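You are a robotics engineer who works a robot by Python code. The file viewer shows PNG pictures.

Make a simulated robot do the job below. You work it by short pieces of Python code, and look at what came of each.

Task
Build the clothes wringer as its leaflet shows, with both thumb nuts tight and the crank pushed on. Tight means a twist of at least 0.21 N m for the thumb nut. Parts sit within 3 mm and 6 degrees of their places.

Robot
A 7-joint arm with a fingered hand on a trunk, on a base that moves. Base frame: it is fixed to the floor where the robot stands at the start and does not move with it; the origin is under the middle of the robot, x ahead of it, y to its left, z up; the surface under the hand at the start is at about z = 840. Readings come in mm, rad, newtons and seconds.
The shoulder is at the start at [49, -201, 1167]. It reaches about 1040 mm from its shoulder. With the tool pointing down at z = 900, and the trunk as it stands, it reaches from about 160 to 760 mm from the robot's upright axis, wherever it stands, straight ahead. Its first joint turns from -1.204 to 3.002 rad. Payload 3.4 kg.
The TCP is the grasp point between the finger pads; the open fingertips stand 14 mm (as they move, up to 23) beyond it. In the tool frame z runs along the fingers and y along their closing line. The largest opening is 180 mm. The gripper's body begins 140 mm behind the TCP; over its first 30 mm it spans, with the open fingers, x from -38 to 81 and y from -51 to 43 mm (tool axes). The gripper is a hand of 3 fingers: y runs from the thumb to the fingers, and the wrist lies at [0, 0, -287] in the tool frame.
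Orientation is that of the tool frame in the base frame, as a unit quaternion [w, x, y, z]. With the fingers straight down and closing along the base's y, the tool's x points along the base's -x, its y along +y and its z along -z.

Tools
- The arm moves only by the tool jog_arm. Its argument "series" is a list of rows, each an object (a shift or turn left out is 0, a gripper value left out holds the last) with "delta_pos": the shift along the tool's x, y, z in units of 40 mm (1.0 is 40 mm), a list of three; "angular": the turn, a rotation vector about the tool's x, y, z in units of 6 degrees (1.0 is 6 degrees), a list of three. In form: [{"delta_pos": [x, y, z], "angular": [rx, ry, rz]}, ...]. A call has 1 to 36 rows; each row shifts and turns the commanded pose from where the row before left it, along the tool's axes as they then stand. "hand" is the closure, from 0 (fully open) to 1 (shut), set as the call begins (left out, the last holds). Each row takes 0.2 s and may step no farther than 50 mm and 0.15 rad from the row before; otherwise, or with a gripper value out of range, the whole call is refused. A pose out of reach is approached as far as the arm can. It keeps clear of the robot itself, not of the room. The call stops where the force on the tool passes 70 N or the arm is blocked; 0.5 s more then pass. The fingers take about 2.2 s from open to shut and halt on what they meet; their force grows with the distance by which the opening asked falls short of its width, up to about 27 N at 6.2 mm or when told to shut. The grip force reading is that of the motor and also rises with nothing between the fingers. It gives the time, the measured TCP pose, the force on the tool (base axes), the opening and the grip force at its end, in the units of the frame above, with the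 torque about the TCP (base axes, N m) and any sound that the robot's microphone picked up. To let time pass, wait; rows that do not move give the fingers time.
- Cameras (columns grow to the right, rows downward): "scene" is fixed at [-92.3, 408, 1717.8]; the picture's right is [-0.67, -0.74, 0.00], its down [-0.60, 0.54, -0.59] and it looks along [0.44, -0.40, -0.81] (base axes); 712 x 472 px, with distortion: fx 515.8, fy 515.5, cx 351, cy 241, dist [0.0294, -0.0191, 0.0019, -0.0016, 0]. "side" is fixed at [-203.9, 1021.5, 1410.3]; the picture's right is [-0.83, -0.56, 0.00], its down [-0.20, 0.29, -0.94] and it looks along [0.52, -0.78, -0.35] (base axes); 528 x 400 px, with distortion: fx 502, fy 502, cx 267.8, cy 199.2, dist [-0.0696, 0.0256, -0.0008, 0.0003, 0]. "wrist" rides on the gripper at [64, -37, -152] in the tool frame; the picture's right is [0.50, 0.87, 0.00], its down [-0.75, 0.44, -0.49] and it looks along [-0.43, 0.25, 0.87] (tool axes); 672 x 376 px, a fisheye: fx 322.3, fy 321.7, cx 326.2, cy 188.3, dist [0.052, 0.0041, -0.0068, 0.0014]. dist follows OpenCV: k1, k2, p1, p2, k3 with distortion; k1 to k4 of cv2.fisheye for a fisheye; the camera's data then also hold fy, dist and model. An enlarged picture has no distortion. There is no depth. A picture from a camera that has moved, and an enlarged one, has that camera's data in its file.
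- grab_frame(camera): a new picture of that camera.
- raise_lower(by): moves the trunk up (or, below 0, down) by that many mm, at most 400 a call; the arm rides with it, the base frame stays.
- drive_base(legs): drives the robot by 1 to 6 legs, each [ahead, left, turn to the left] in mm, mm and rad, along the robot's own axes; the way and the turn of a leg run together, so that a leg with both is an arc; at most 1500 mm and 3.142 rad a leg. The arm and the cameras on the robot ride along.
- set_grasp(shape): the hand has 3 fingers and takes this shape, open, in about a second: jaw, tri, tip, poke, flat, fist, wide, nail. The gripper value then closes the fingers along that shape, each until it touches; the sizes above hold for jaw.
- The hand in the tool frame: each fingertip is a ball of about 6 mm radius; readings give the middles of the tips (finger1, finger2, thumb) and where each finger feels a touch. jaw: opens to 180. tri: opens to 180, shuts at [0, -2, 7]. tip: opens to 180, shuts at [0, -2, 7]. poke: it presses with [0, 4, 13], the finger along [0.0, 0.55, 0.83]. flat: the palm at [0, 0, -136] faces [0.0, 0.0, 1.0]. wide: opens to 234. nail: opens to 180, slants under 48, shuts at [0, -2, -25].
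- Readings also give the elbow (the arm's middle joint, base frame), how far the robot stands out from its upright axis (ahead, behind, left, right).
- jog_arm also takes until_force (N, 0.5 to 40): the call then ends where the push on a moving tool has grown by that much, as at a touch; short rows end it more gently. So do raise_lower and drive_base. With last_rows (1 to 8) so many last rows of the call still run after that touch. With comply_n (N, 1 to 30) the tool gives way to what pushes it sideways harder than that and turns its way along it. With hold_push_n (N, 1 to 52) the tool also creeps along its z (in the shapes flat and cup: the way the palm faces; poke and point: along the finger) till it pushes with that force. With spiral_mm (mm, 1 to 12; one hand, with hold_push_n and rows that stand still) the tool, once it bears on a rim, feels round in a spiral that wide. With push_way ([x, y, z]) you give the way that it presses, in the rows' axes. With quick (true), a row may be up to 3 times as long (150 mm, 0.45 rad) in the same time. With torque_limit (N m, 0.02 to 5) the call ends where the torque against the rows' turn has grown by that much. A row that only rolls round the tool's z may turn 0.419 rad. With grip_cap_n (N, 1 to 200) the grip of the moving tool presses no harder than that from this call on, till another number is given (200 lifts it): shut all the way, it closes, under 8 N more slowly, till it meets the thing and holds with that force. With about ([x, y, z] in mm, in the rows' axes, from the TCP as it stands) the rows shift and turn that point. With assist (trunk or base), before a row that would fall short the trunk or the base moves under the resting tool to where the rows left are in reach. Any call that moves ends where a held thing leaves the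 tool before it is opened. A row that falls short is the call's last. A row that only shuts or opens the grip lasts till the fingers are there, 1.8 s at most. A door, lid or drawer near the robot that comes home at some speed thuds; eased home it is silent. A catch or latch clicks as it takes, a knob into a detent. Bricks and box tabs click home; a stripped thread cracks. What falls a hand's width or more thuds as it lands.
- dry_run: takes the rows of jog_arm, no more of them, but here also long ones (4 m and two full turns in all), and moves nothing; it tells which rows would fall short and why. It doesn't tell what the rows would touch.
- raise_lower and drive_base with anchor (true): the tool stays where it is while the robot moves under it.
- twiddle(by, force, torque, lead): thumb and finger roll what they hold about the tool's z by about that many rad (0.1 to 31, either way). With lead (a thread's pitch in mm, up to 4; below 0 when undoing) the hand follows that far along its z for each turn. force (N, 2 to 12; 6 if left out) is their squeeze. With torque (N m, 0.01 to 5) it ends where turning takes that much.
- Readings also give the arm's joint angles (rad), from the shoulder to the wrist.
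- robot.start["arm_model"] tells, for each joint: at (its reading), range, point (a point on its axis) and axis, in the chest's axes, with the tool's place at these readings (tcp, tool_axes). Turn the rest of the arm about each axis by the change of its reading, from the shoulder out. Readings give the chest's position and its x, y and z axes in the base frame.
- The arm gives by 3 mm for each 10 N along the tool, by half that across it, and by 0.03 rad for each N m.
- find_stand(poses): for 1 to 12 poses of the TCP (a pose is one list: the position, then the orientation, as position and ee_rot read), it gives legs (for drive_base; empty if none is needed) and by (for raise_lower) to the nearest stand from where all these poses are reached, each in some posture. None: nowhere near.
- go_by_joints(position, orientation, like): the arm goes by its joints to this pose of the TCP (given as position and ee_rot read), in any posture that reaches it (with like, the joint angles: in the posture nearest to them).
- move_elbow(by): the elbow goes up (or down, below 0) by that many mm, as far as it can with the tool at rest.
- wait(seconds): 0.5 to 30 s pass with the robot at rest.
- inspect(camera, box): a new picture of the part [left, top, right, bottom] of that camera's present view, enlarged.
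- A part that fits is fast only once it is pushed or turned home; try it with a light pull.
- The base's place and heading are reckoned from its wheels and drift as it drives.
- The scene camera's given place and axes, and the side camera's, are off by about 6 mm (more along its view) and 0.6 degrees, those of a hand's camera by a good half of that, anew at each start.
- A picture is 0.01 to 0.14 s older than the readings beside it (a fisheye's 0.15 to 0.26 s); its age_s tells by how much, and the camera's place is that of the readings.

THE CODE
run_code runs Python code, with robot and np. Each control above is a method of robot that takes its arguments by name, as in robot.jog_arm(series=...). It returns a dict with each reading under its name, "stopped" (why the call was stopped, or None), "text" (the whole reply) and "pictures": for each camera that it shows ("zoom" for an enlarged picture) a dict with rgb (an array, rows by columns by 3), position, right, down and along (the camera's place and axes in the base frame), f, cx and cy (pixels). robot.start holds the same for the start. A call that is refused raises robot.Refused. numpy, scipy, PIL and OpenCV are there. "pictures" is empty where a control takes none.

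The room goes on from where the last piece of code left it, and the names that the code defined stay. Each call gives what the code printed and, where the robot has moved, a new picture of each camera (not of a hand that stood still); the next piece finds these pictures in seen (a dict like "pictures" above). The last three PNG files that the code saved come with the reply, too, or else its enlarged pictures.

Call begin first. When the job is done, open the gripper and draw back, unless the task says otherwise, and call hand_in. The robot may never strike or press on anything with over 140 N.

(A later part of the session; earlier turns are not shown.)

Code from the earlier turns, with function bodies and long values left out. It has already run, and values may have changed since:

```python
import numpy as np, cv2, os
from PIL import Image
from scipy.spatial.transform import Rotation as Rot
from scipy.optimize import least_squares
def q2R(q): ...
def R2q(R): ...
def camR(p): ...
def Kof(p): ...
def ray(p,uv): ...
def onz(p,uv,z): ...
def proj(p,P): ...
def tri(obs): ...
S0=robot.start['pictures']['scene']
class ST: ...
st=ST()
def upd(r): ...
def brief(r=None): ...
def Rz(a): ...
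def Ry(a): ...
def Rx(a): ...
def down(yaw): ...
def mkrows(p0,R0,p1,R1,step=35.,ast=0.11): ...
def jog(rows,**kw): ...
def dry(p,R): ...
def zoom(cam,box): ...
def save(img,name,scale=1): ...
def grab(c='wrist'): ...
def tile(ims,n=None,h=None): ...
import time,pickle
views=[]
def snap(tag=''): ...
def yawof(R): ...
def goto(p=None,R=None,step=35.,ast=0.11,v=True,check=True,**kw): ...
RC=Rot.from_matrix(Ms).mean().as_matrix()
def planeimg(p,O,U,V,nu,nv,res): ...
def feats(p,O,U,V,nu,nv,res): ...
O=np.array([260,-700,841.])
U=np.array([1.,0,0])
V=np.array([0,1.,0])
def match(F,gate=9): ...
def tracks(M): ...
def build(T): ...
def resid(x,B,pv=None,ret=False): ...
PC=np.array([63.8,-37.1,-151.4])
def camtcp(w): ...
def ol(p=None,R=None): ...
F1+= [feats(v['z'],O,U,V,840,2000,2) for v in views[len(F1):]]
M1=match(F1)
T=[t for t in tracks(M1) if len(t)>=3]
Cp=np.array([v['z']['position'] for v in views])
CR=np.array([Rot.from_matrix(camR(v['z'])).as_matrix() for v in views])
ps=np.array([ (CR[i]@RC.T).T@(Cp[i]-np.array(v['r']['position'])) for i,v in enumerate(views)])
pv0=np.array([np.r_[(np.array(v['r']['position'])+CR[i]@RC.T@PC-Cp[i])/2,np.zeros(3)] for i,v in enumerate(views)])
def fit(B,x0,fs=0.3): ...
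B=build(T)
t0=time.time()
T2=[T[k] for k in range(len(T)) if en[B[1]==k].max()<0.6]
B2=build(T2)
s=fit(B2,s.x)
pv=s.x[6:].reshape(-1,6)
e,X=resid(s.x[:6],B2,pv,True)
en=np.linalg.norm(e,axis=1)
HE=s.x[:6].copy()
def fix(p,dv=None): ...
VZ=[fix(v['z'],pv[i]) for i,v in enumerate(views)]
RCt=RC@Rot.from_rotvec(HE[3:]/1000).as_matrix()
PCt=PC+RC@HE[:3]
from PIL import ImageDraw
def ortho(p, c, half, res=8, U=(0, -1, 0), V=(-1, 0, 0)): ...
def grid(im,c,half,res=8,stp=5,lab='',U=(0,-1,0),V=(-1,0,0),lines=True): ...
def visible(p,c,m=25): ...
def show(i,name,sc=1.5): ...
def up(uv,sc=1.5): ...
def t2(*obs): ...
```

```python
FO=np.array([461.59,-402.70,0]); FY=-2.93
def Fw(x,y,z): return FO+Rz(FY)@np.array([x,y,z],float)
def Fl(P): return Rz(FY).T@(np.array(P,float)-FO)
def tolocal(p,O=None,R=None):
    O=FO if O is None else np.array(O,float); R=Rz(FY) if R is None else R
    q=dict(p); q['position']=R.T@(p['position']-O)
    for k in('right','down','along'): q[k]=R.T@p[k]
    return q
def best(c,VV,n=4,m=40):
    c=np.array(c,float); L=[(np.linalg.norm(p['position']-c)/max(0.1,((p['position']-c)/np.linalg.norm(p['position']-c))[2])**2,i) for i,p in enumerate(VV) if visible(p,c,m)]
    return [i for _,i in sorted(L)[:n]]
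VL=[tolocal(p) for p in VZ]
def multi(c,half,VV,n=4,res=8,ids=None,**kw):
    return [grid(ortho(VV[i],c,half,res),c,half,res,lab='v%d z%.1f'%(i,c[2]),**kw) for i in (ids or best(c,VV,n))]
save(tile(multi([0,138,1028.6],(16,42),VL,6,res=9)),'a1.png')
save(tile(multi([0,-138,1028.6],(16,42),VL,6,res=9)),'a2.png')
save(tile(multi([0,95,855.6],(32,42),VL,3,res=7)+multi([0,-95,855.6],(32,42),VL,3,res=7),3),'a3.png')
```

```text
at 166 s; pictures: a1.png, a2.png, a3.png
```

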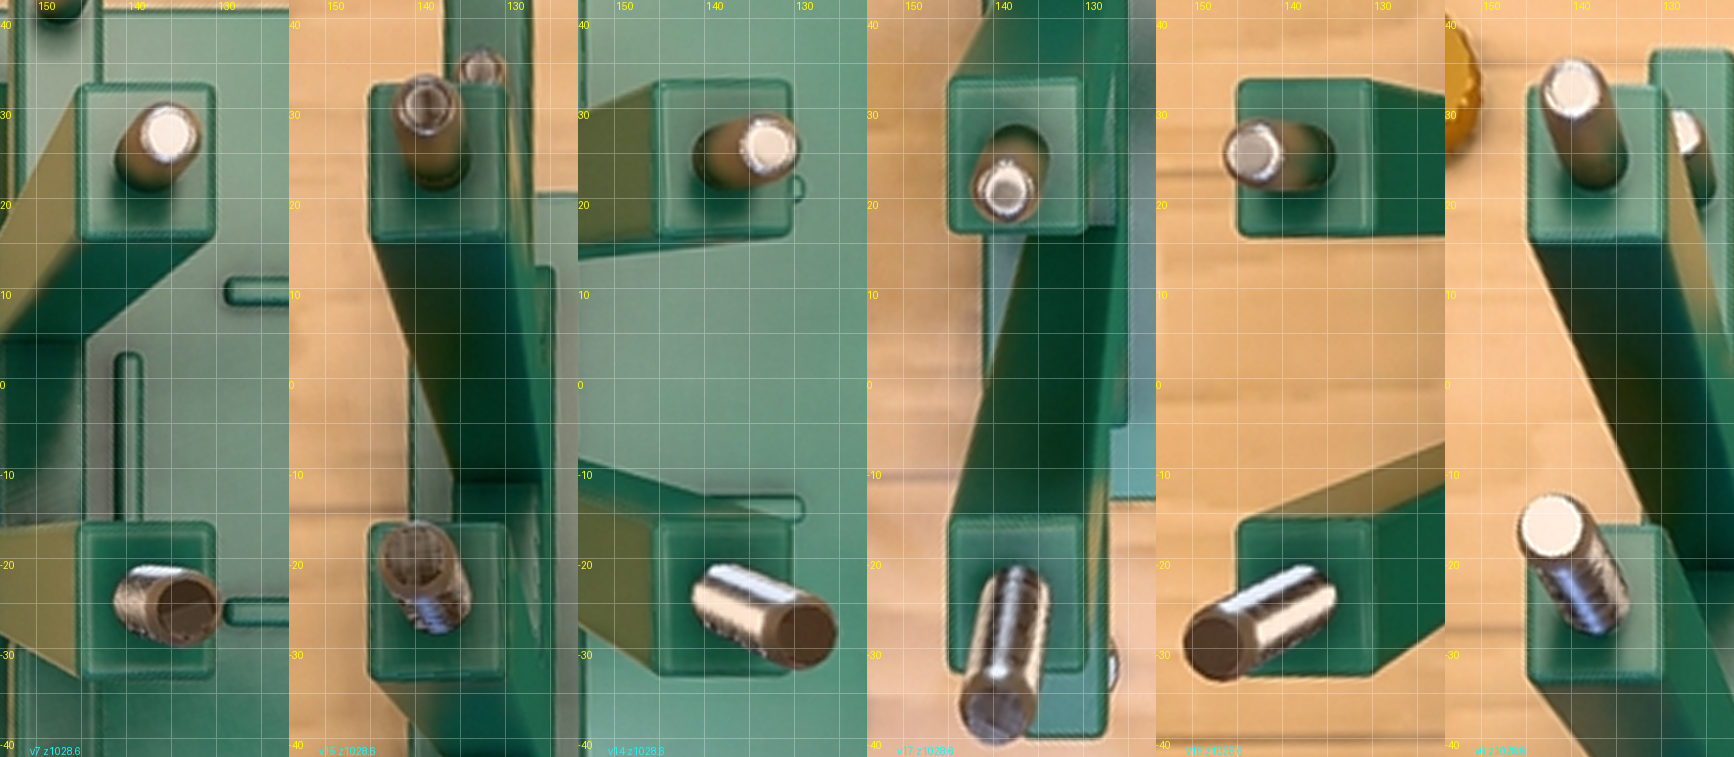

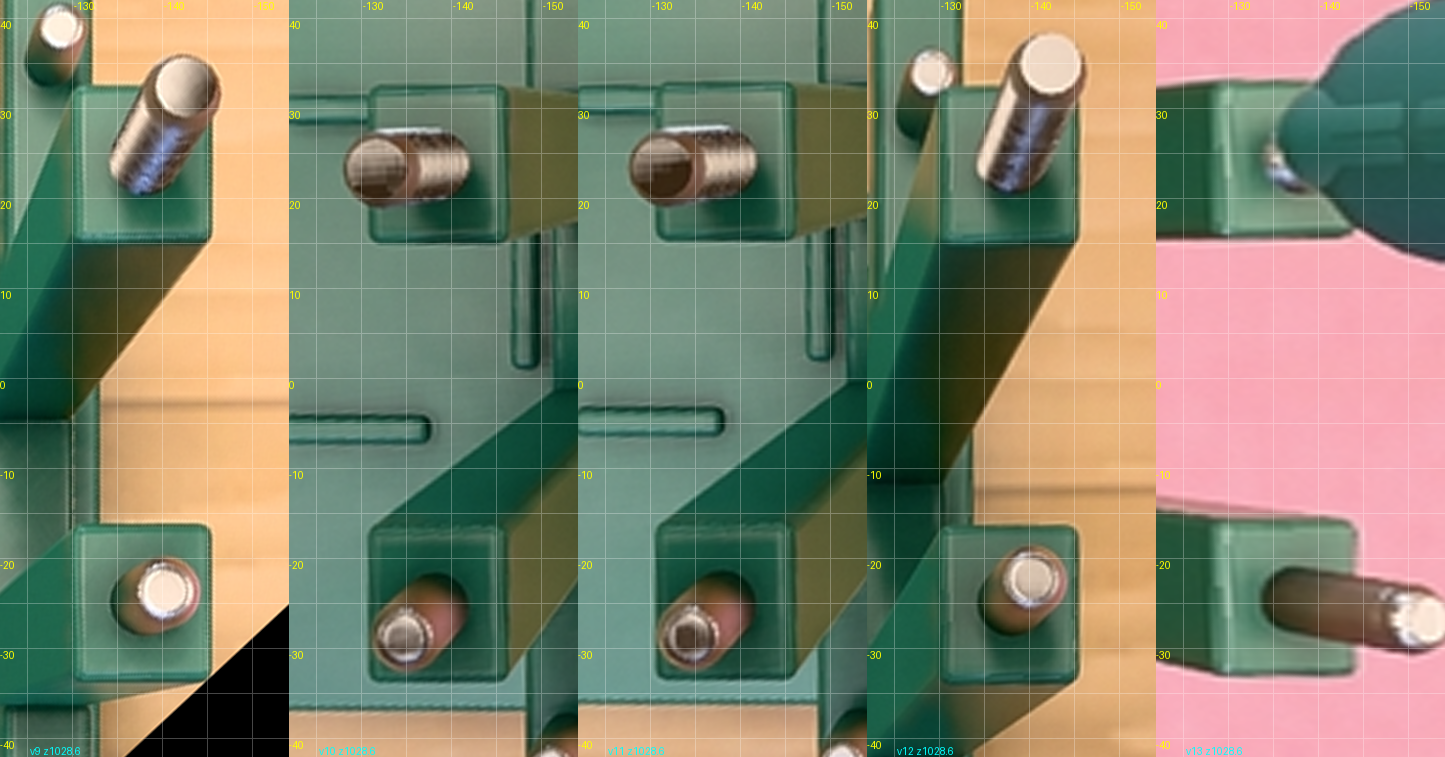

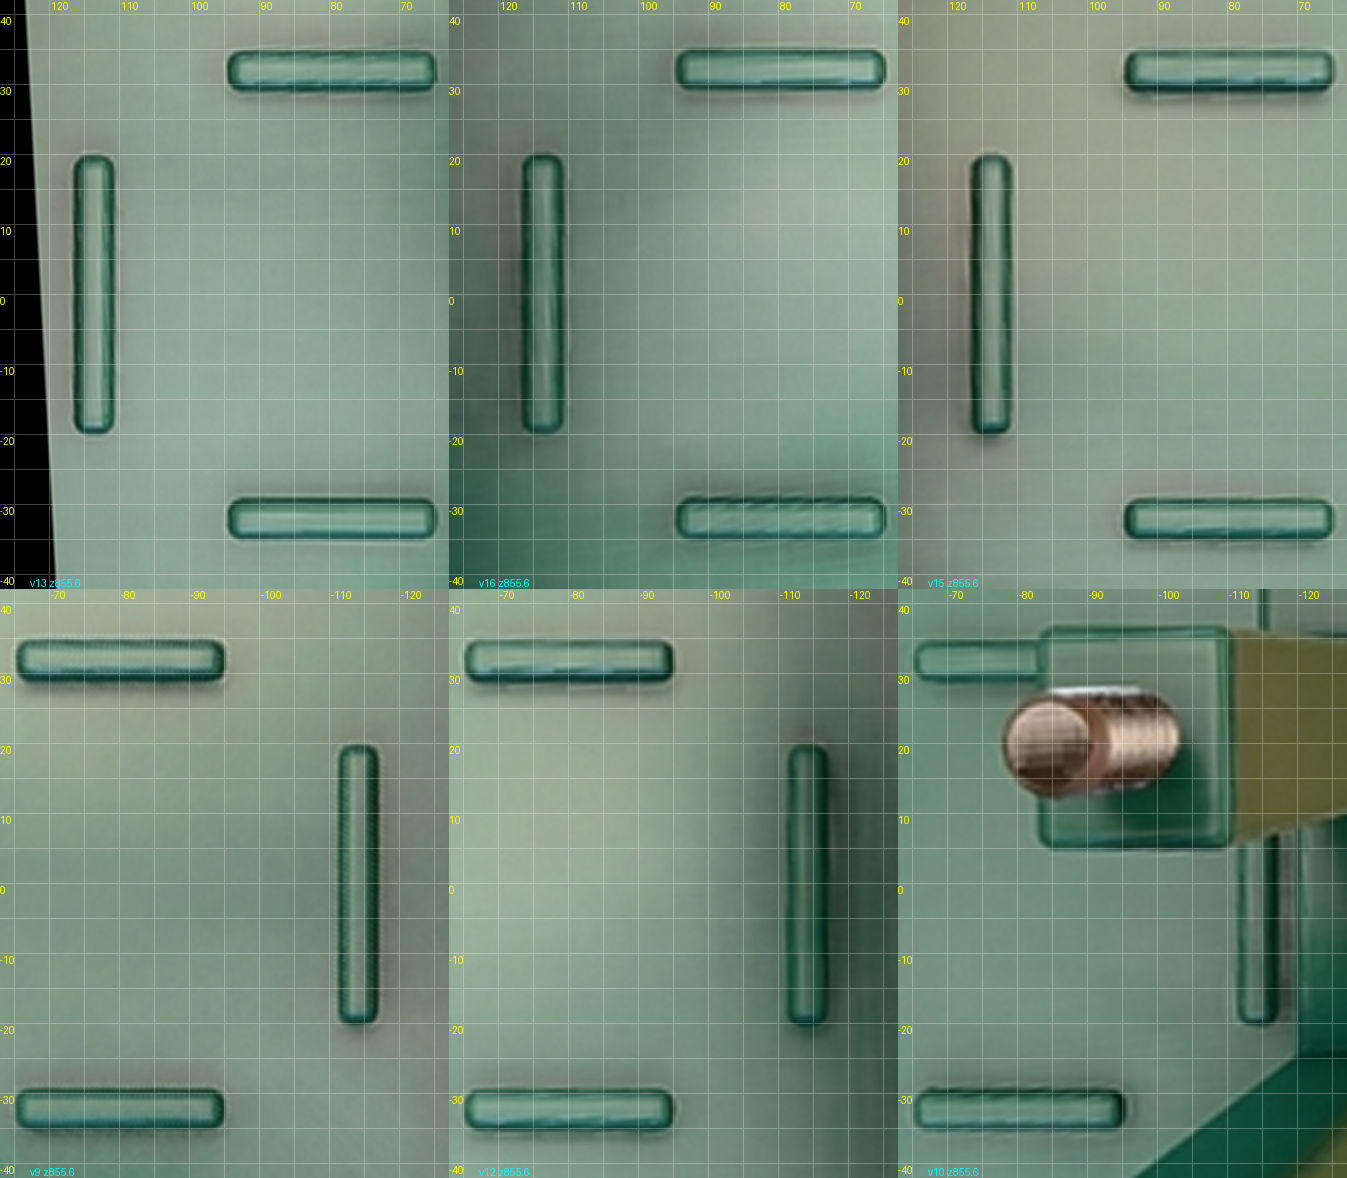

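```python
# commanded-pose tracking
st.cp=np.array([500,-100,1060.])+np.array([1.1,0.2,-1.4]); st.cR=Rot.from_rotvec(np.array([1,-3,-2])/1000).as_matrix()@down(0)
def resync():
    st.cp=st.p.copy(); st.cR=st.R.copy()
def go(p=None,R=None,step=35.,ast=0.11,v=False,check=True,k=0.25,**kw):
    p=st.cp.copy() if p is None else np.array(p,float); R=st.cR if R is None else R
    rows=mkrows(st.cp,st.cR,p,R,step,ast)
    if check and (np.linalg.norm(p-st.cp)>25 or Rot.from_matrix(st.cR.T@R).magnitude()>0.1):
        t=robot.dry_run(series=mkrows(st.cp,st.cR,p,R))['text'].split('\n')[0]
        if not t.startswith('every row'): raise RuntimeError(t)
    r=jog(rows,**kw)
    if r['stopped']:
        resync(); print('STOPPED:',r['stopped']); brief(); return r
    st.cp=p; st.cR=R
    e=st.p-p; er=Rot.from_matrix(st.R@R.T).as_rotvec()
    if np.linalg.norm(r['contact_force'])<6 and k>0:
        kk=1 if np.linalg.norm(e)>3 else k
        if kk==1: print('pose off by',e)
        st.cp=p+kk*e; st.cR=Rot.from_rotvec((1 if np.linalg.norm(er)>0.02 else k)*er).as_matrix()@R
    if v: brief()
    return r
def sense():
    upd(robot.wait(seconds=0.5)); w=grab(); p_,R_=camtcp(w)
    R=Rot.from_matrix([st.R,R_]).mean(weights=[1,1.5]).as_matrix()
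    pc=((w['position']-R@PC)+st.p)/2
    st.fp=pc; st.fR=R; st.w=setcam(w); return st.w
def setcam(p):
    q=dict(p); q['position']=st.fp+st.fR@PCt; q['right'],q['down'],q['along']=(st.fR@RCt).T; q['tp']=st.fp.copy(); q['tR']=st.fR.copy(); return q
def zat(P,half):
    P=np.array(P,float); uv=proj(st.w,P); h=max(28,half/np.linalg.norm(P-st.w['position'])*322*1.1)
    h=min(h,187); u=np.clip(uv[0],h,671-h); v=np.clip(uv[1],h,375-h)
    return setcam(zoom('wrist',[u-h,v-h,u+h,v+h]))
def aim(P,yaw,dist=260,tilt=0):
    # TCP place so that P lies on the line from the camera through the TCP's neighbourhood
    R=down(yaw); d=R@(RCt@np.array([0,-0.15,1.])); d/=np.linalg.norm(d)
    return np.array(P,float)-d*dist-R@PCt,R
Pv={}
def survey(name,P,yaws,half=45,dist=270):
    for y in yaws:
        p,R=aim(P,y,dist); go(p,R); sense(); z=zat(P,half); Pv.setdefault(name,[]).append(z)
        for n2,(P2,h2) in extra.items():
            uv=proj(st.w,P2)
            if 190<uv[0]<470 and 30<uv[1]<270: Pv.setdefault(n2,[]).append(zat(P2,h2))
for n,uv,z in [('brass1',(252,327),860),('brass2',(224,359),860),('brown1',(297,287),880),('brown2',(332,217),880),('red1',(322,263),865),('red2',(380,206),862),('cap1',(368,222),865),('cap2',(321,169),865),('trayL',(195,322),860),('trayR',(290,259),860)]:
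    print(n,onz(S0,uv,z))
print(aim([340,200,860],0,270))
```

```text
brass1 [347.62 252.35 860.  ]
brass2 [330.19 324.86 860.  ]
brown1 [348.06 144.7  880.  ]
brown2 [431.18 -15.15 880.  ]
red1 [365.75  68.74 865.  ]
red2 [ 395.61 -120.93  862.  ]
cap1 [379.47 -69.84 865.  ]
cap2 [562.97 -96.27 865.  ]
trayL [426.51 323.36 860.  ]
trayR [418.96 107.88 860.  ]
(array([321.83, 192.23, 957.66]), array([[-1.,  0.,  0.],
       [ 0.,  1.,  0.],
       [ 0.,  0., -1.]]))
at 166 s; pictures: none, as the robot has not moved
```

```python
PT=dict(brass1=([343,250,860],40),brass2=([325,322,860],40),brown1=([343,140,880],45),red1=([360,66,865],30),trayL=([421,320,860],50),trayR=([414,104,860],50),
 brown2=([425,-18,880],45),cap1=([374,-73,865],40),cap2=([557,-99,865],40),red2=([390,-124,862],30),crank=([570,-58,865],60),nut1=([498,-58,855],25),nut2=([609,-202,850],25),
 brL=([600,285,850],55),brR=([590,20,850],55),boL=([500,300,850],75),boR=([500,25,850],75),rolL=([700,270,865],75),rolR=([685,0,865],75))
def station(p,R,names=None):
    go(p,R); sense(); got=[]
    for n2,(P2,h2) in PT.items():
        if names and n2 not in names: continue
        uv=proj(st.w,P2)
        if 185<uv[0]<475 and 28<uv[1]<275 and np.linalg.norm(np.array(P2)-st.w['position'])<400: Pv.setdefault(n2,[]).append(zat(P2,h2)); got.append(n2)
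    print(p,got,st.r['joint angles'])
station([400,120,1000],down(0))
station([370,260,990],down(-30))
station([380,240,990],down(60))
station([380,280,990],down(150))
station([400,140,990],down(150))
station([400,260,990],down(60))
station([400,260,990],down(-30))
station([400,270,990],down(-110))
station([400,130,990],down(-110))
print({k:len(v) for k,v in Pv.items()})
save(tile([p['rgb'] for p in Pv['brass1'][:6]],3,500),'a1.png')
save(tile([p['rgb'] for p in Pv['brown1'][:6]],3,500),'a2.png')
save(tile([p['rgb'] for p in Pv['trayL'][:3]+Pv['trayR'][:3]],3,500),'a3.png')
```

```text
[400, 120, 1000] ['brass1', 'brown1', 'red1', 'trayL', 'trayR', 'boR'] [1.855, 0.162, -1.805, 2.075, 1.71, -1.285, 0.293]
[370, 260, 990] ['brass1', 'brass2', 'brown1', 'trayL', 'boL'] [1.85, -0.195, -1.777, 1.77, 1.777, -1.278, 0.862]
[380, 240, 990] ['brass1', 'brass2', 'trayL', 'boL'] [1.765, -0.126, -1.728, 1.805, 1.702, -1.358, -0.716]
[380, 280, 990] ['brass1', 'brass2', 'trayL'] [1.669, -0.223, -1.684, 1.667, 1.641, -1.435, -2.307]
[400, 140, 990] ['brass1', 'brown1', 'red1', 'trayR'] [1.672, 0.141, -1.698, 2.023, 1.599, -1.433, -2.316]
[400, 260, 990] ['brass1', 'brass2', 'trayL', 'boL'] [1.656, -0.166, -1.686, 1.686, 1.628, -1.438, -0.771]
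[400, 260, 990] ['brass1', 'brown1', 'trayL', 'boL'] [1.674, -0.173, -1.71, 1.684, 1.642, -1.407, 0.799]
[400, 270, 990] ['brass1', 'brass2', 'brown1', 'red1', 'trayL', 'trayR', 'boL'] [1.709, -0.206, -1.747, 1.649, 1.679, -1.363, 2.18]
[400, 130, 990] ['brown1', 'red1', 'trayR', 'brown2', 'cap1', 'boR'] [1.73, 0.154, -1.778, 2.049, 1.614, -1.342, 2.22]
{'brass1': 8, 'brown1': 6, 'red1': 4, 'trayL': 7, 'trayR': 4, 'boR': 2, 'brass2': 5, 'boL': 5, 'brown2': 1, 'cap1': 1}
at 195 s; pictures: scene, wrist, side, a1.png, a2.png, a3.png
```

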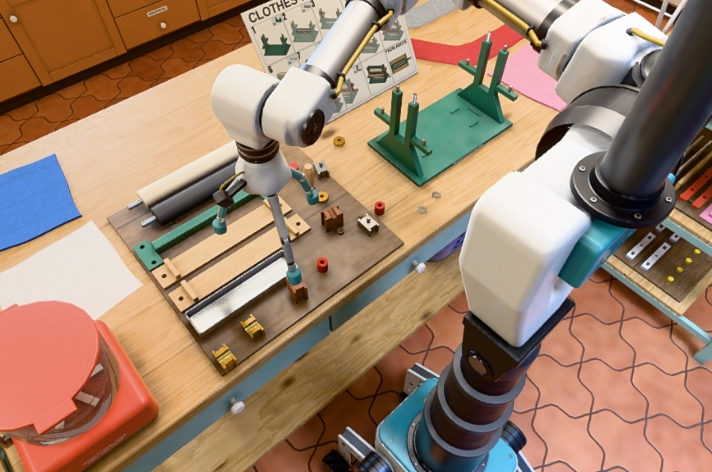

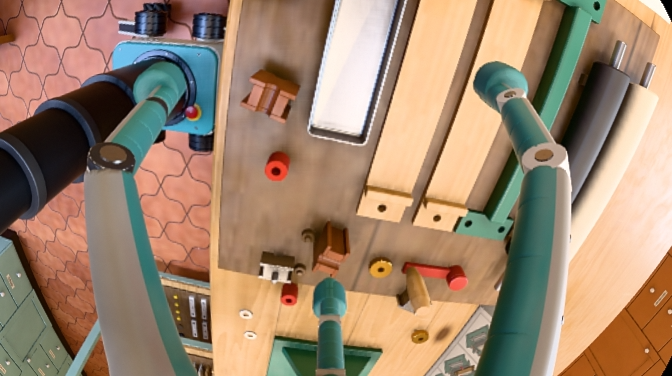

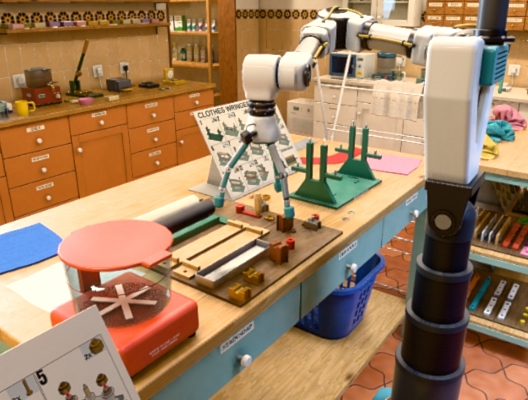

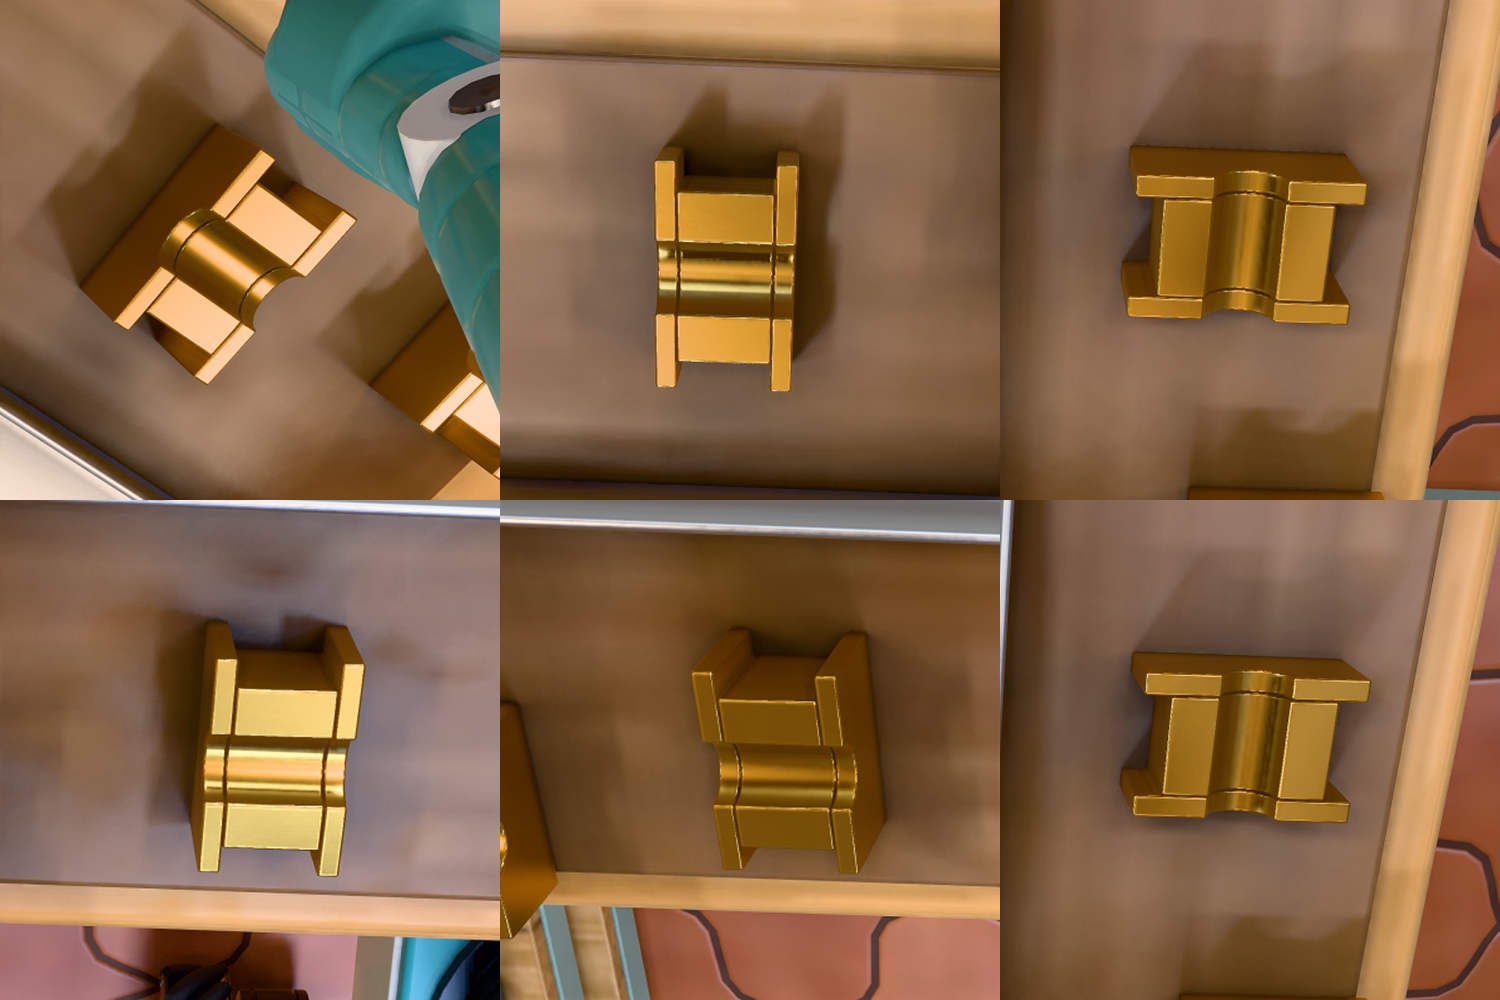

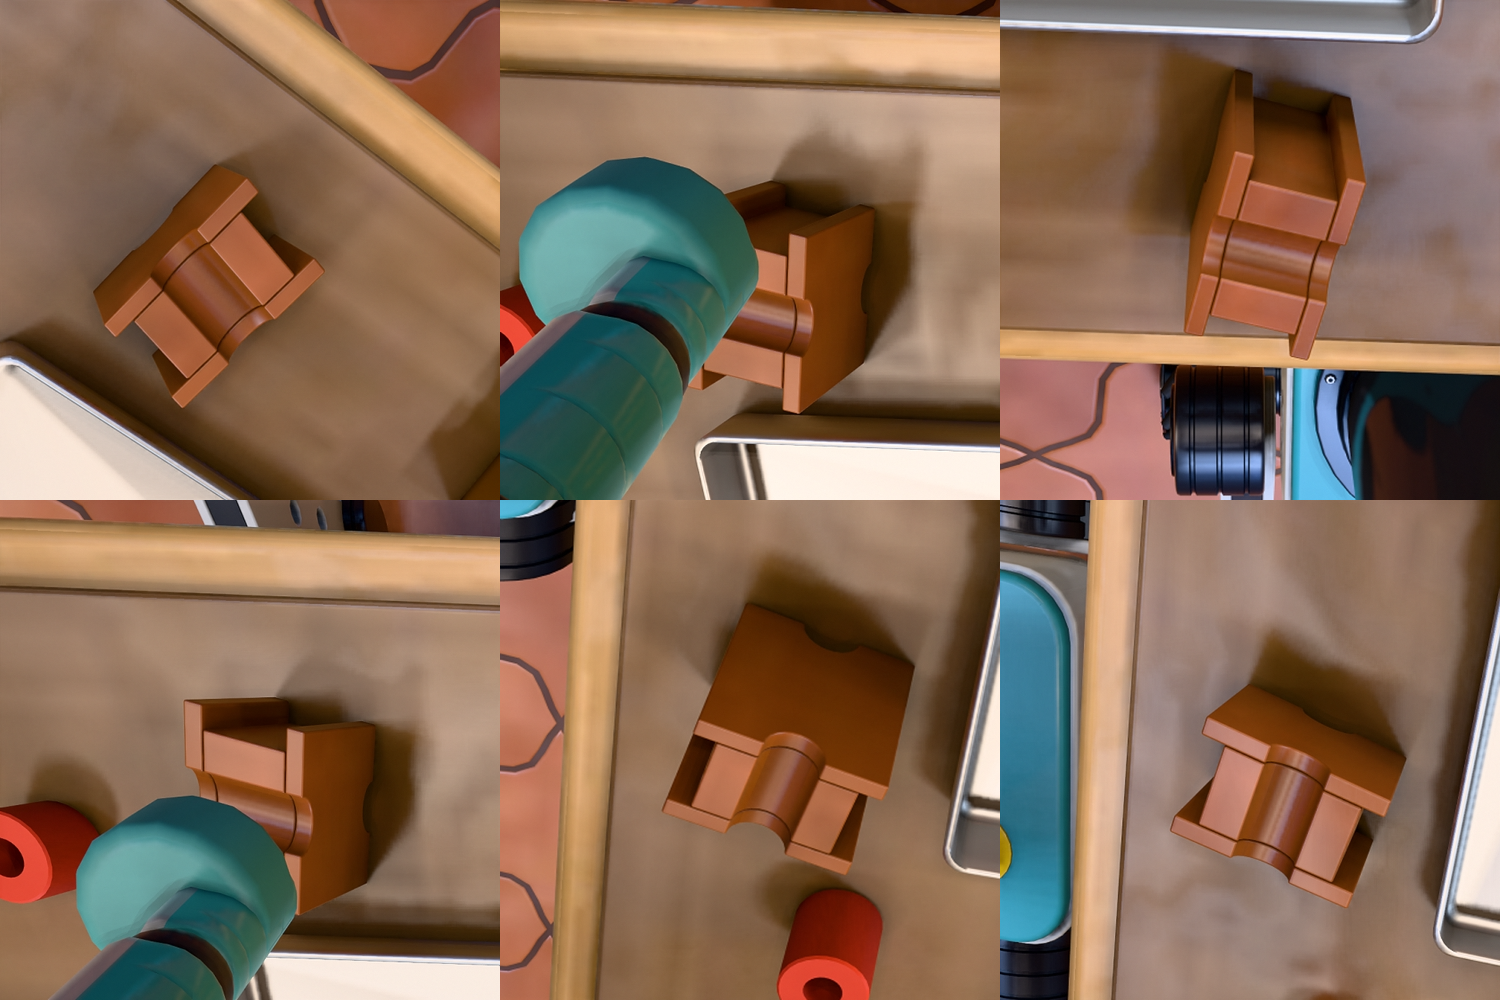

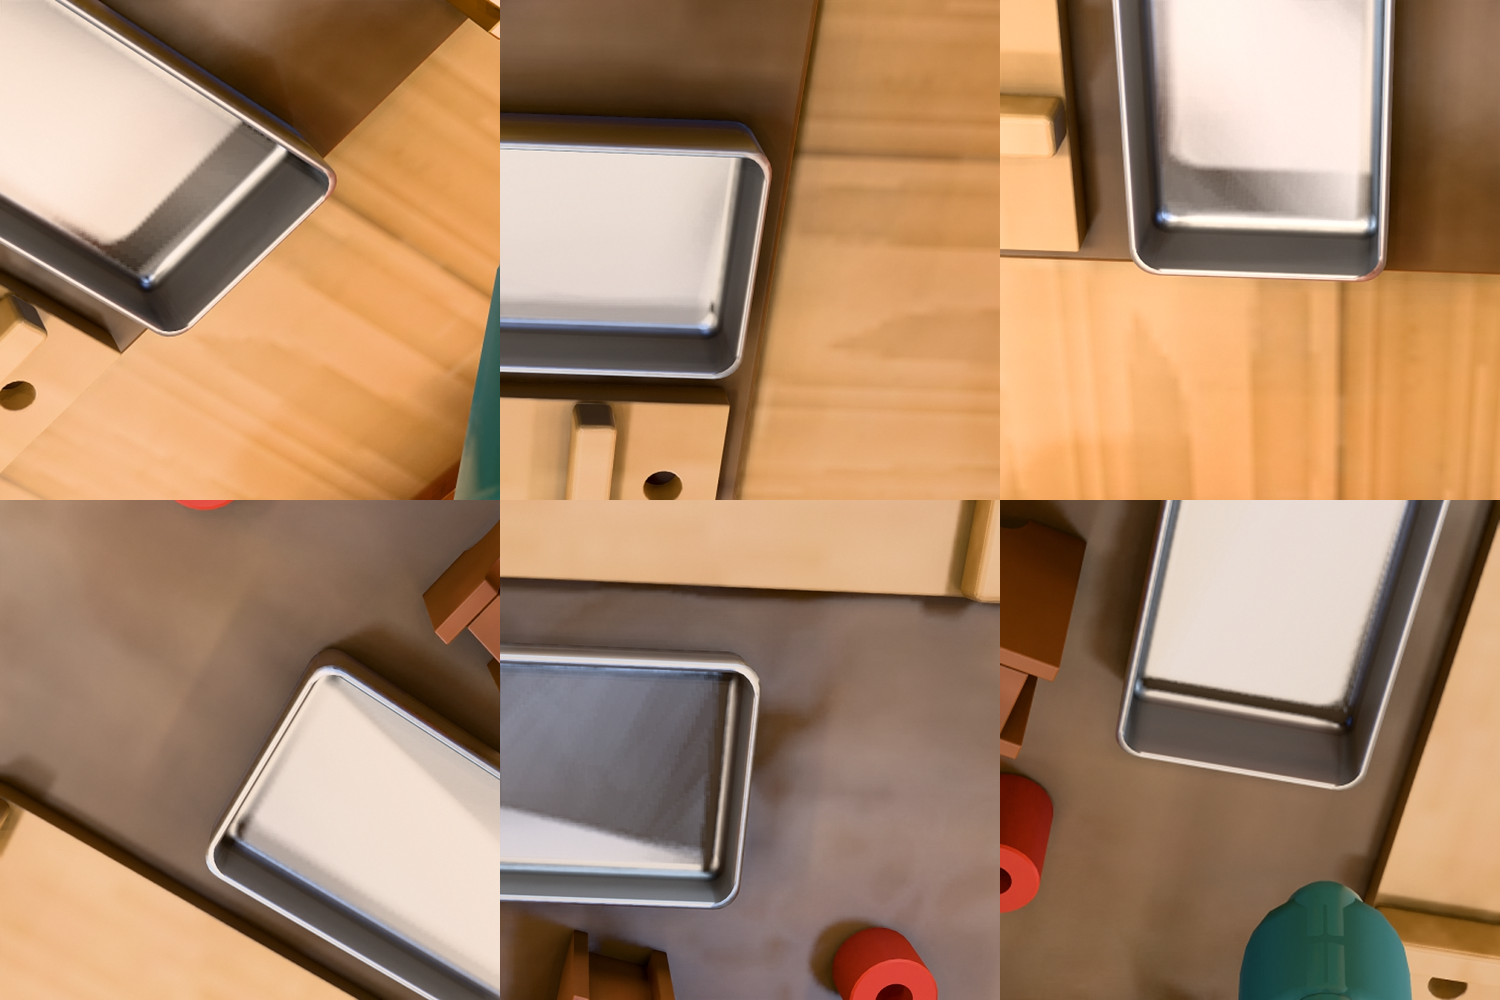

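```python
station([450,-20,990],down(-110))
station([550,-20,990],down(-110))
station([550,-30,990],down(-30))
station([440,-40,990],down(-30))
station([440,-60,990],down(60))
station([560,-60,990],down(60))
station([560,-30,1000],down(140))
station([560,40,1000],down(60))
station([640,40,980],down(-30))
station([620,60,980],down(-100))
station([560,220,960],down(-60))
station([560,220,960],down(20))
station([540,250,960],down(90))
print({k:len(v) for k,v in Pv.items()})
save(tile([p['rgb'] for p in Pv['crank'][:6]],3,500),'a1.png')
save(tile([p['rgb'] for p in Pv['cap1'][:3]+Pv['cap2'][:3]],3,500),'a2.png')
save(tile([p['rgb'] for p in Pv['rolL'][:3]+Pv['rolR'][:3]],3,500),'a3.png')
```

```text
[450, -20, 990] ['brown2', 'cap1', 'cap2', 'red2', 'crank', 'nut1', 'boR'] [1.737, 0.532, -1.817, 2.178, 1.583, -1.36, 1.974]
[550, -20, 990] ['brown2', 'cap2', 'crank', 'nut1', 'nut2', 'brR', 'boR', 'rolR'] [1.696, 0.449, -1.785, 1.845, 1.623, -1.388, 1.724]
[550, -30, 990] ['cap2', 'crank', 'nut1', 'brR', 'boR', 'rolR'] [1.639, 0.48, -1.742, 1.854, 1.576, -1.417, 0.326]
[440, -40, 990] ['brown2', 'cap1', 'cap2', 'red2', 'crank', 'nut1', 'brR', 'boR'] [1.635, 0.604, -1.744, 2.231, 1.513, -1.433, 0.586]
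[440, -60, 990] ['red1', 'trayR', 'brown2', 'cap1', 'cap2', 'red2', 'crank', 'nut1', 'brR', 'boR'] [1.625, 0.656, -1.735, 2.248, 1.515, -1.443, -1.025]
[560, -60, 990] ['brown2', 'cap2', 'crank', 'nut1', 'brR', 'boR', 'rolR'] [1.602, 0.541, -1.695, 1.85, 1.559, -1.461, -1.309]
[560, -30, 1000] ['trayR', 'brown2', 'cap1', 'cap2', 'red2', 'crank', 'nut1', 'brR', 'boR'] [1.613, 0.476, -1.681, 1.82, 1.571, -1.473, -2.677]
[560, 40, 1000] ['trayR', 'brR', 'boR', 'rolR'] [1.606, 0.312, -1.656, 1.714, 1.581, -1.494, -1.223]
[640, 40, 980] ['crank', 'brR', 'rolR'] [1.583, 0.195, -1.66, 1.367, 1.587, -1.485, 0.12]
[620, 60, 980] ['cap2', 'crank', 'brR', 'boR', 'rolR'] [1.609, 0.183, -1.672, 1.428, 1.606, -1.484, 1.417]
[560, 220, 960] ['brL', 'rolL'] [1.571, -0.143, -1.665, 1.264, 1.581, -1.477, 0.88]
[560, 220, 960] ['brL', 'boL', 'rolL'] [1.55, -0.147, -1.653, 1.258, 1.557, -1.487, -0.511]
[540, 250, 960] ['brass2', 'trayL', 'brL', 'boL'] [1.539, -0.211, -1.641, 1.232, 1.546, -1.499, -1.696]
{'brass1': 8, 'brown1': 6, 'red1': 5, 'trayL': 8, 'trayR': 7, 'boR': 11, 'brass2': 6, 'boL': 7, 'brown2': 7, 'cap1': 5, 'cap2': 8, 'red2': 4, 'crank': 9, 'nut1': 7, 'nut2': 1, 'brR': 9, 'rolR': 6, 'brL': 3, 'rolL': 2}
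at 235 s; pictures: scene, wrist, side, a1.png, a2.png, a3.png
```

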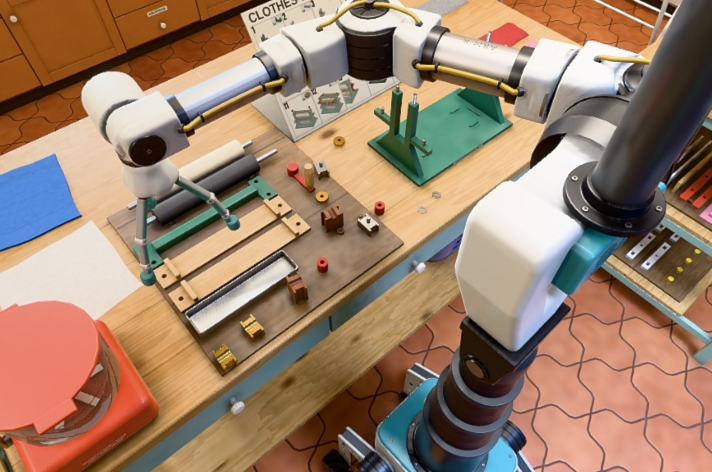

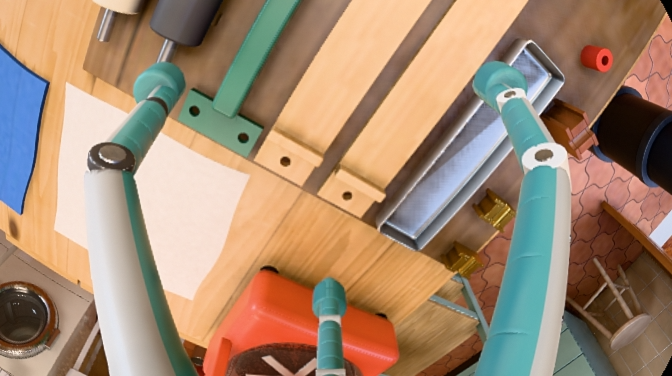

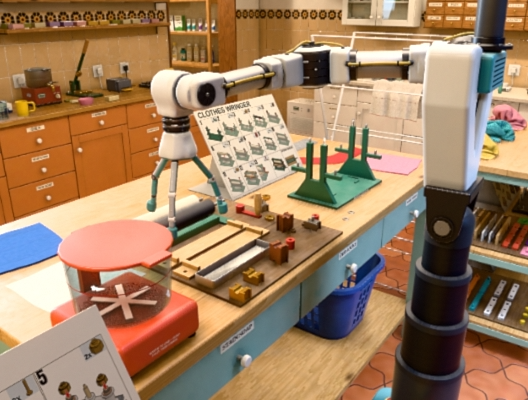

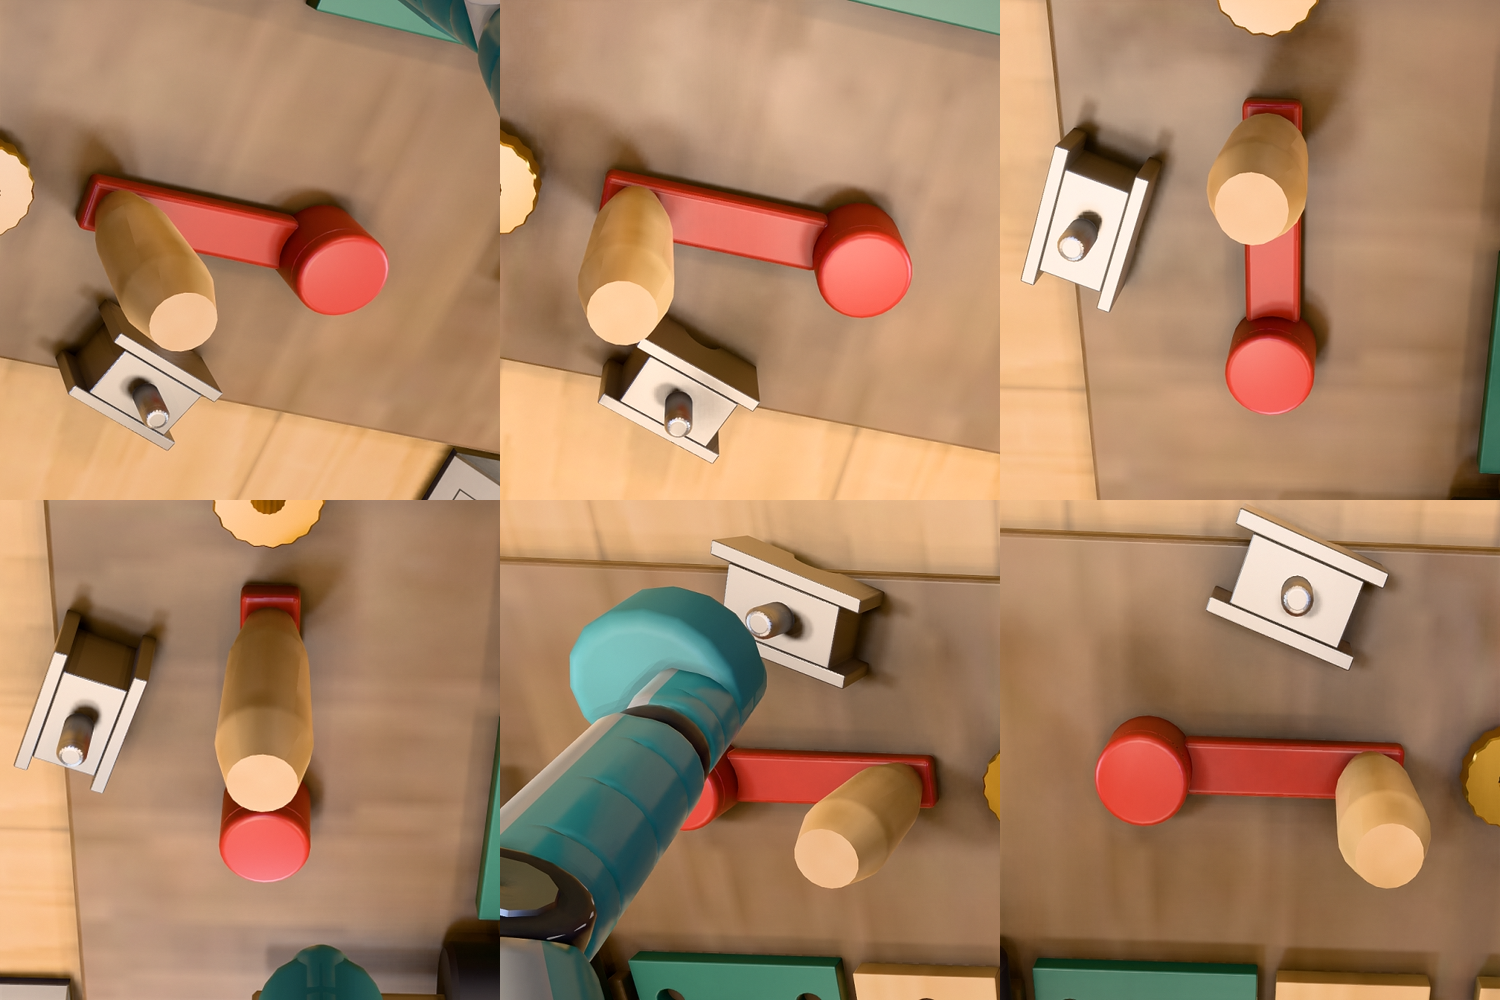

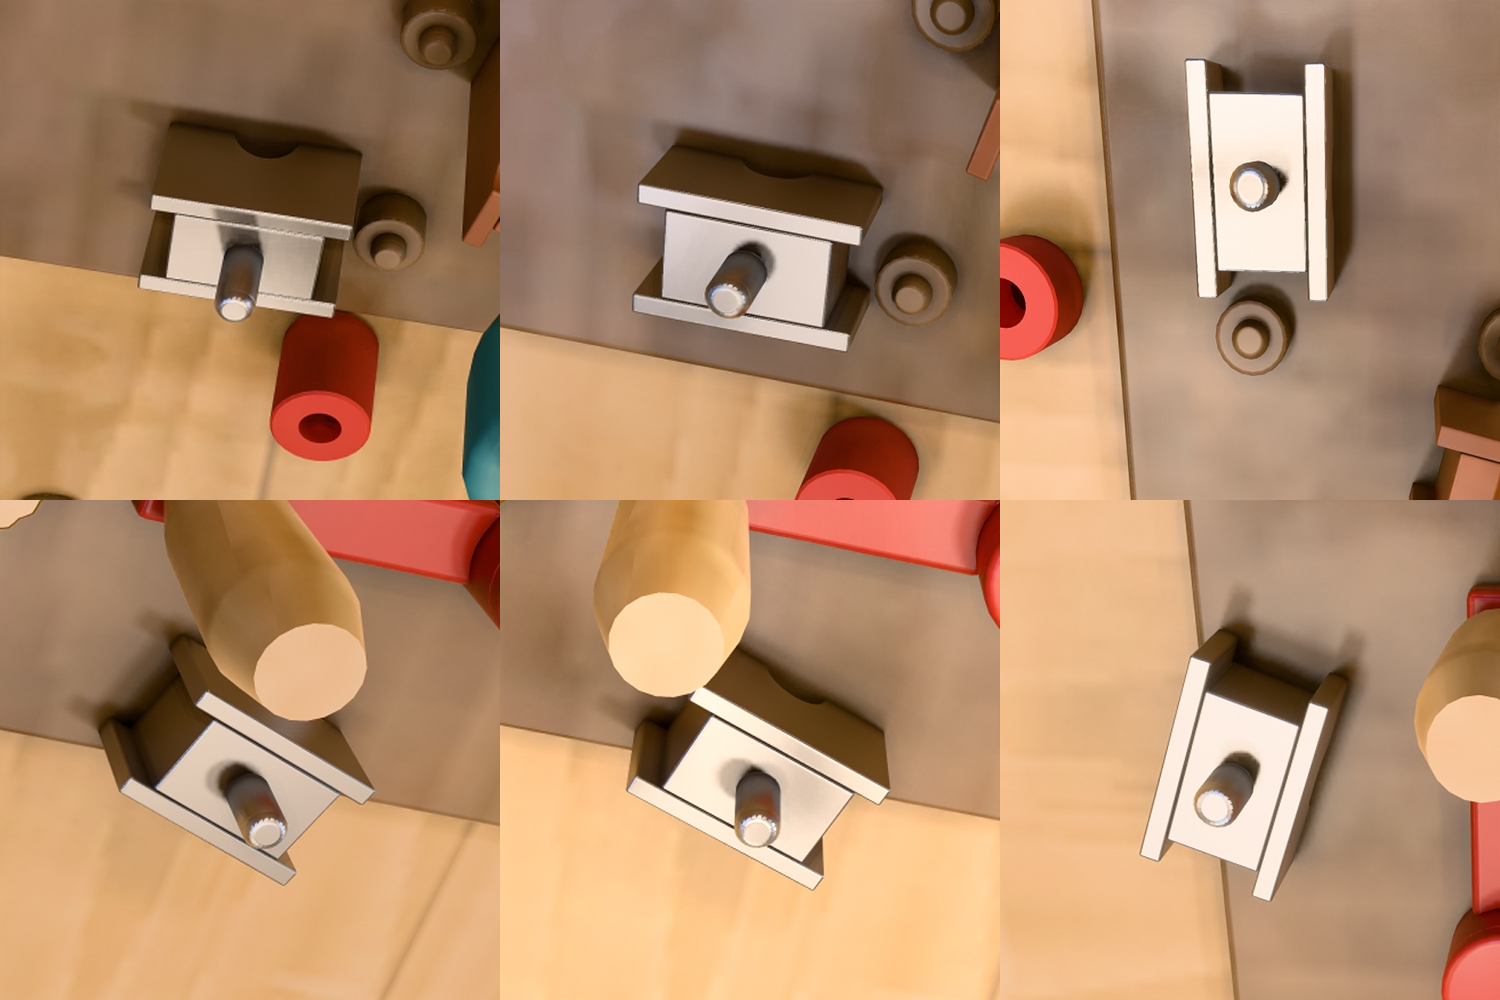

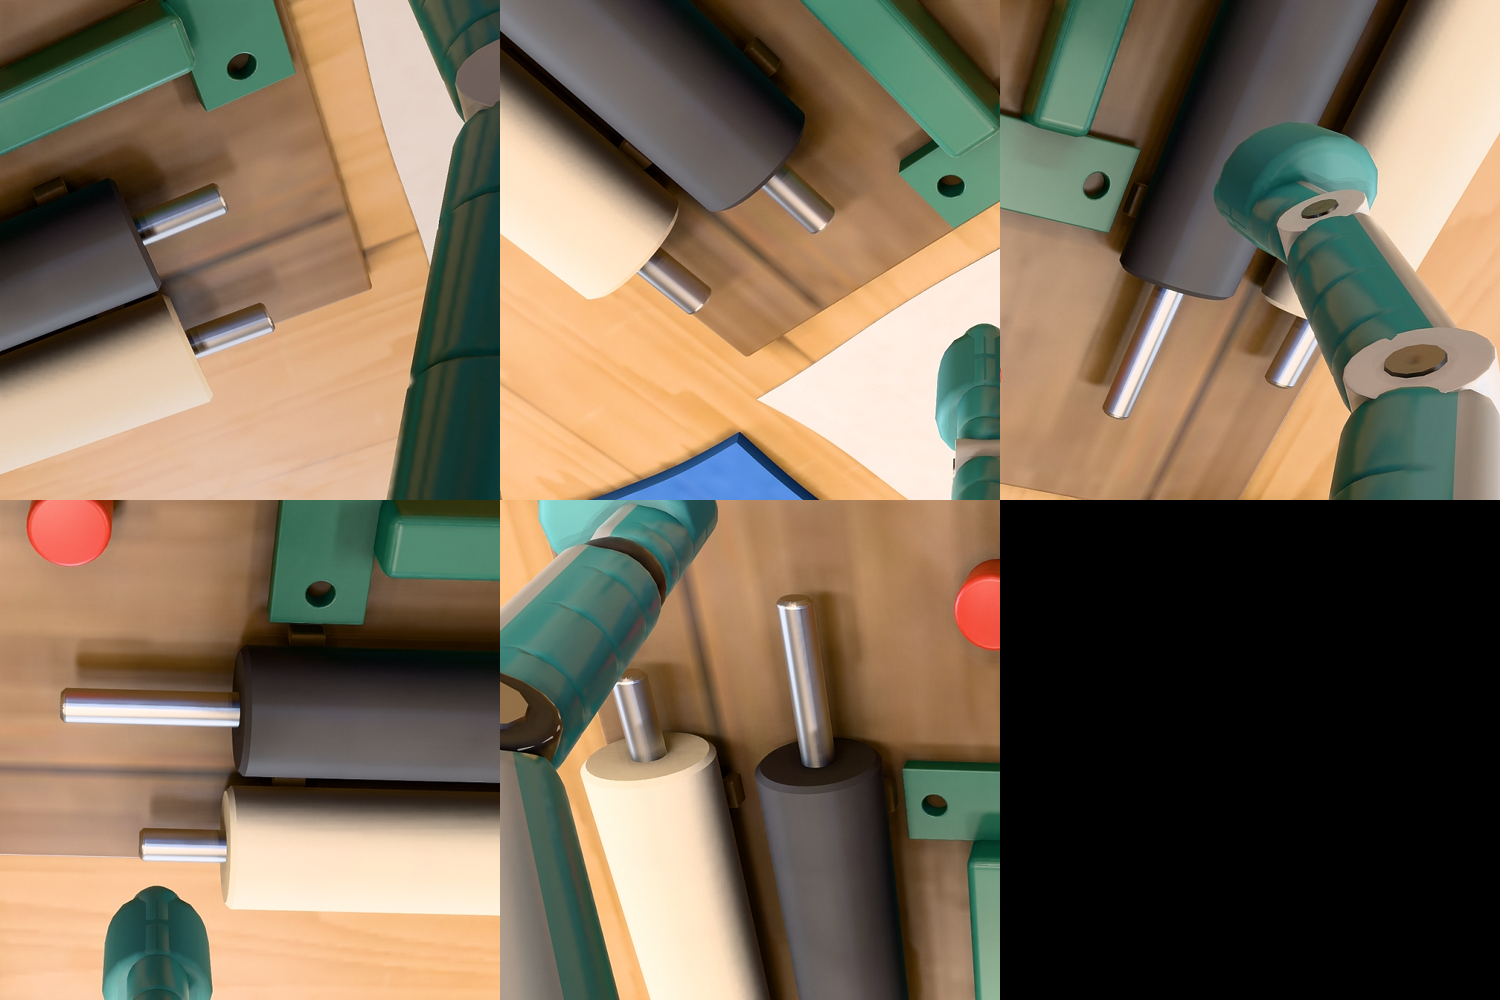

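```python
from scipy import ndimage as ndi
def gmag(im,s=1.5):
    f=im.astype(np.float32); g=np.sqrt(sum(ndi.gaussian_gradient_magnitude(f[...,k],s)**2 for k in range(3))); g=np.minimum(g,np.percentile(g,97)); return (g-g.mean())/(g.std()+1e-6)
def zsweep(VV,c,half,zs,res=4):
    sc=[]
    for z in zs:
        G=np.array([gmag(ortho(p,[c[0],c[1],z],half,res)) for p in VV]); sc.append((G.mean(0)**2).mean())
    sc=np.array(sc); pk=[(round(zs[i],1),round(float(sc[i]),2)) for i in range(1,len(zs)-1) if sc[i]>sc[i-1] and sc[i]>=sc[i+1]]
    return sorted(pk,key=lambda a:-a[1])[:3]
def med(VV,c,half,res=8): return np.median([ortho(p,c,half,res) for p in VV],axis=0).astype(np.uint8)
ims=[];ZT={}
for n in ('brass1','brass2','brown1','brown2','cap1','cap2','red1','red2','nut1'):
    c=PT[n][0]; pk=zsweep(Pv[n],c,26 if n[:3] not in('red','nut') else 18,np.arange(845,900,0.5)); print(n,pk); ZT[n]=pk[0][0]
    cc=[c[0],c[1],pk[0][0]]; ims.append(grid(med(Pv[n],cc,32,8),cc,32,8,lab=n+' z%.1f'%cc[2]))
save(tile(ims,3),'a1.png')
```

```text
brass1 [(np.float64(870.0), 0.59), (np.float64(855.0), 0.25), (np.float64(847.0), 0.21)]
brass2 [(np.float64(870.5), 0.41), (np.float64(881.0), 0.29), (np.float64(864.5), 0.28)]
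brown1 [(np.float64(893.0), 0.36), (np.float64(890.5), 0.33), (np.float64(884.0), 0.25)]
brown2 [(np.float64(893.5), 0.44), (np.float64(850.5), 0.18), (np.float64(846.5), 0.17)]
cap1 [(np.float64(871.0), 0.61), (np.float64(861.0), 0.31), (np.float64(881.5), 0.31)]
cap2 [(np.float64(871.0), 0.53), (np.float64(865.0), 0.29), (np.float64(847.5), 0.22)]
red1 [(np.float64(872.5), 0.55), (np.float64(850.0), 0.3), (np.float64(854.0), 0.29)]
red2 [(np.float64(864.5), 0.55), (np.float64(847.0), 0.33), (np.float64(882.0), 0.31)]
nut1 [(np.float64(862.0), 0.64), (np.float64(848.0), 0.17), (np.float64(883.0), 0.16)]
at 235 s; pictures: a1.png
```

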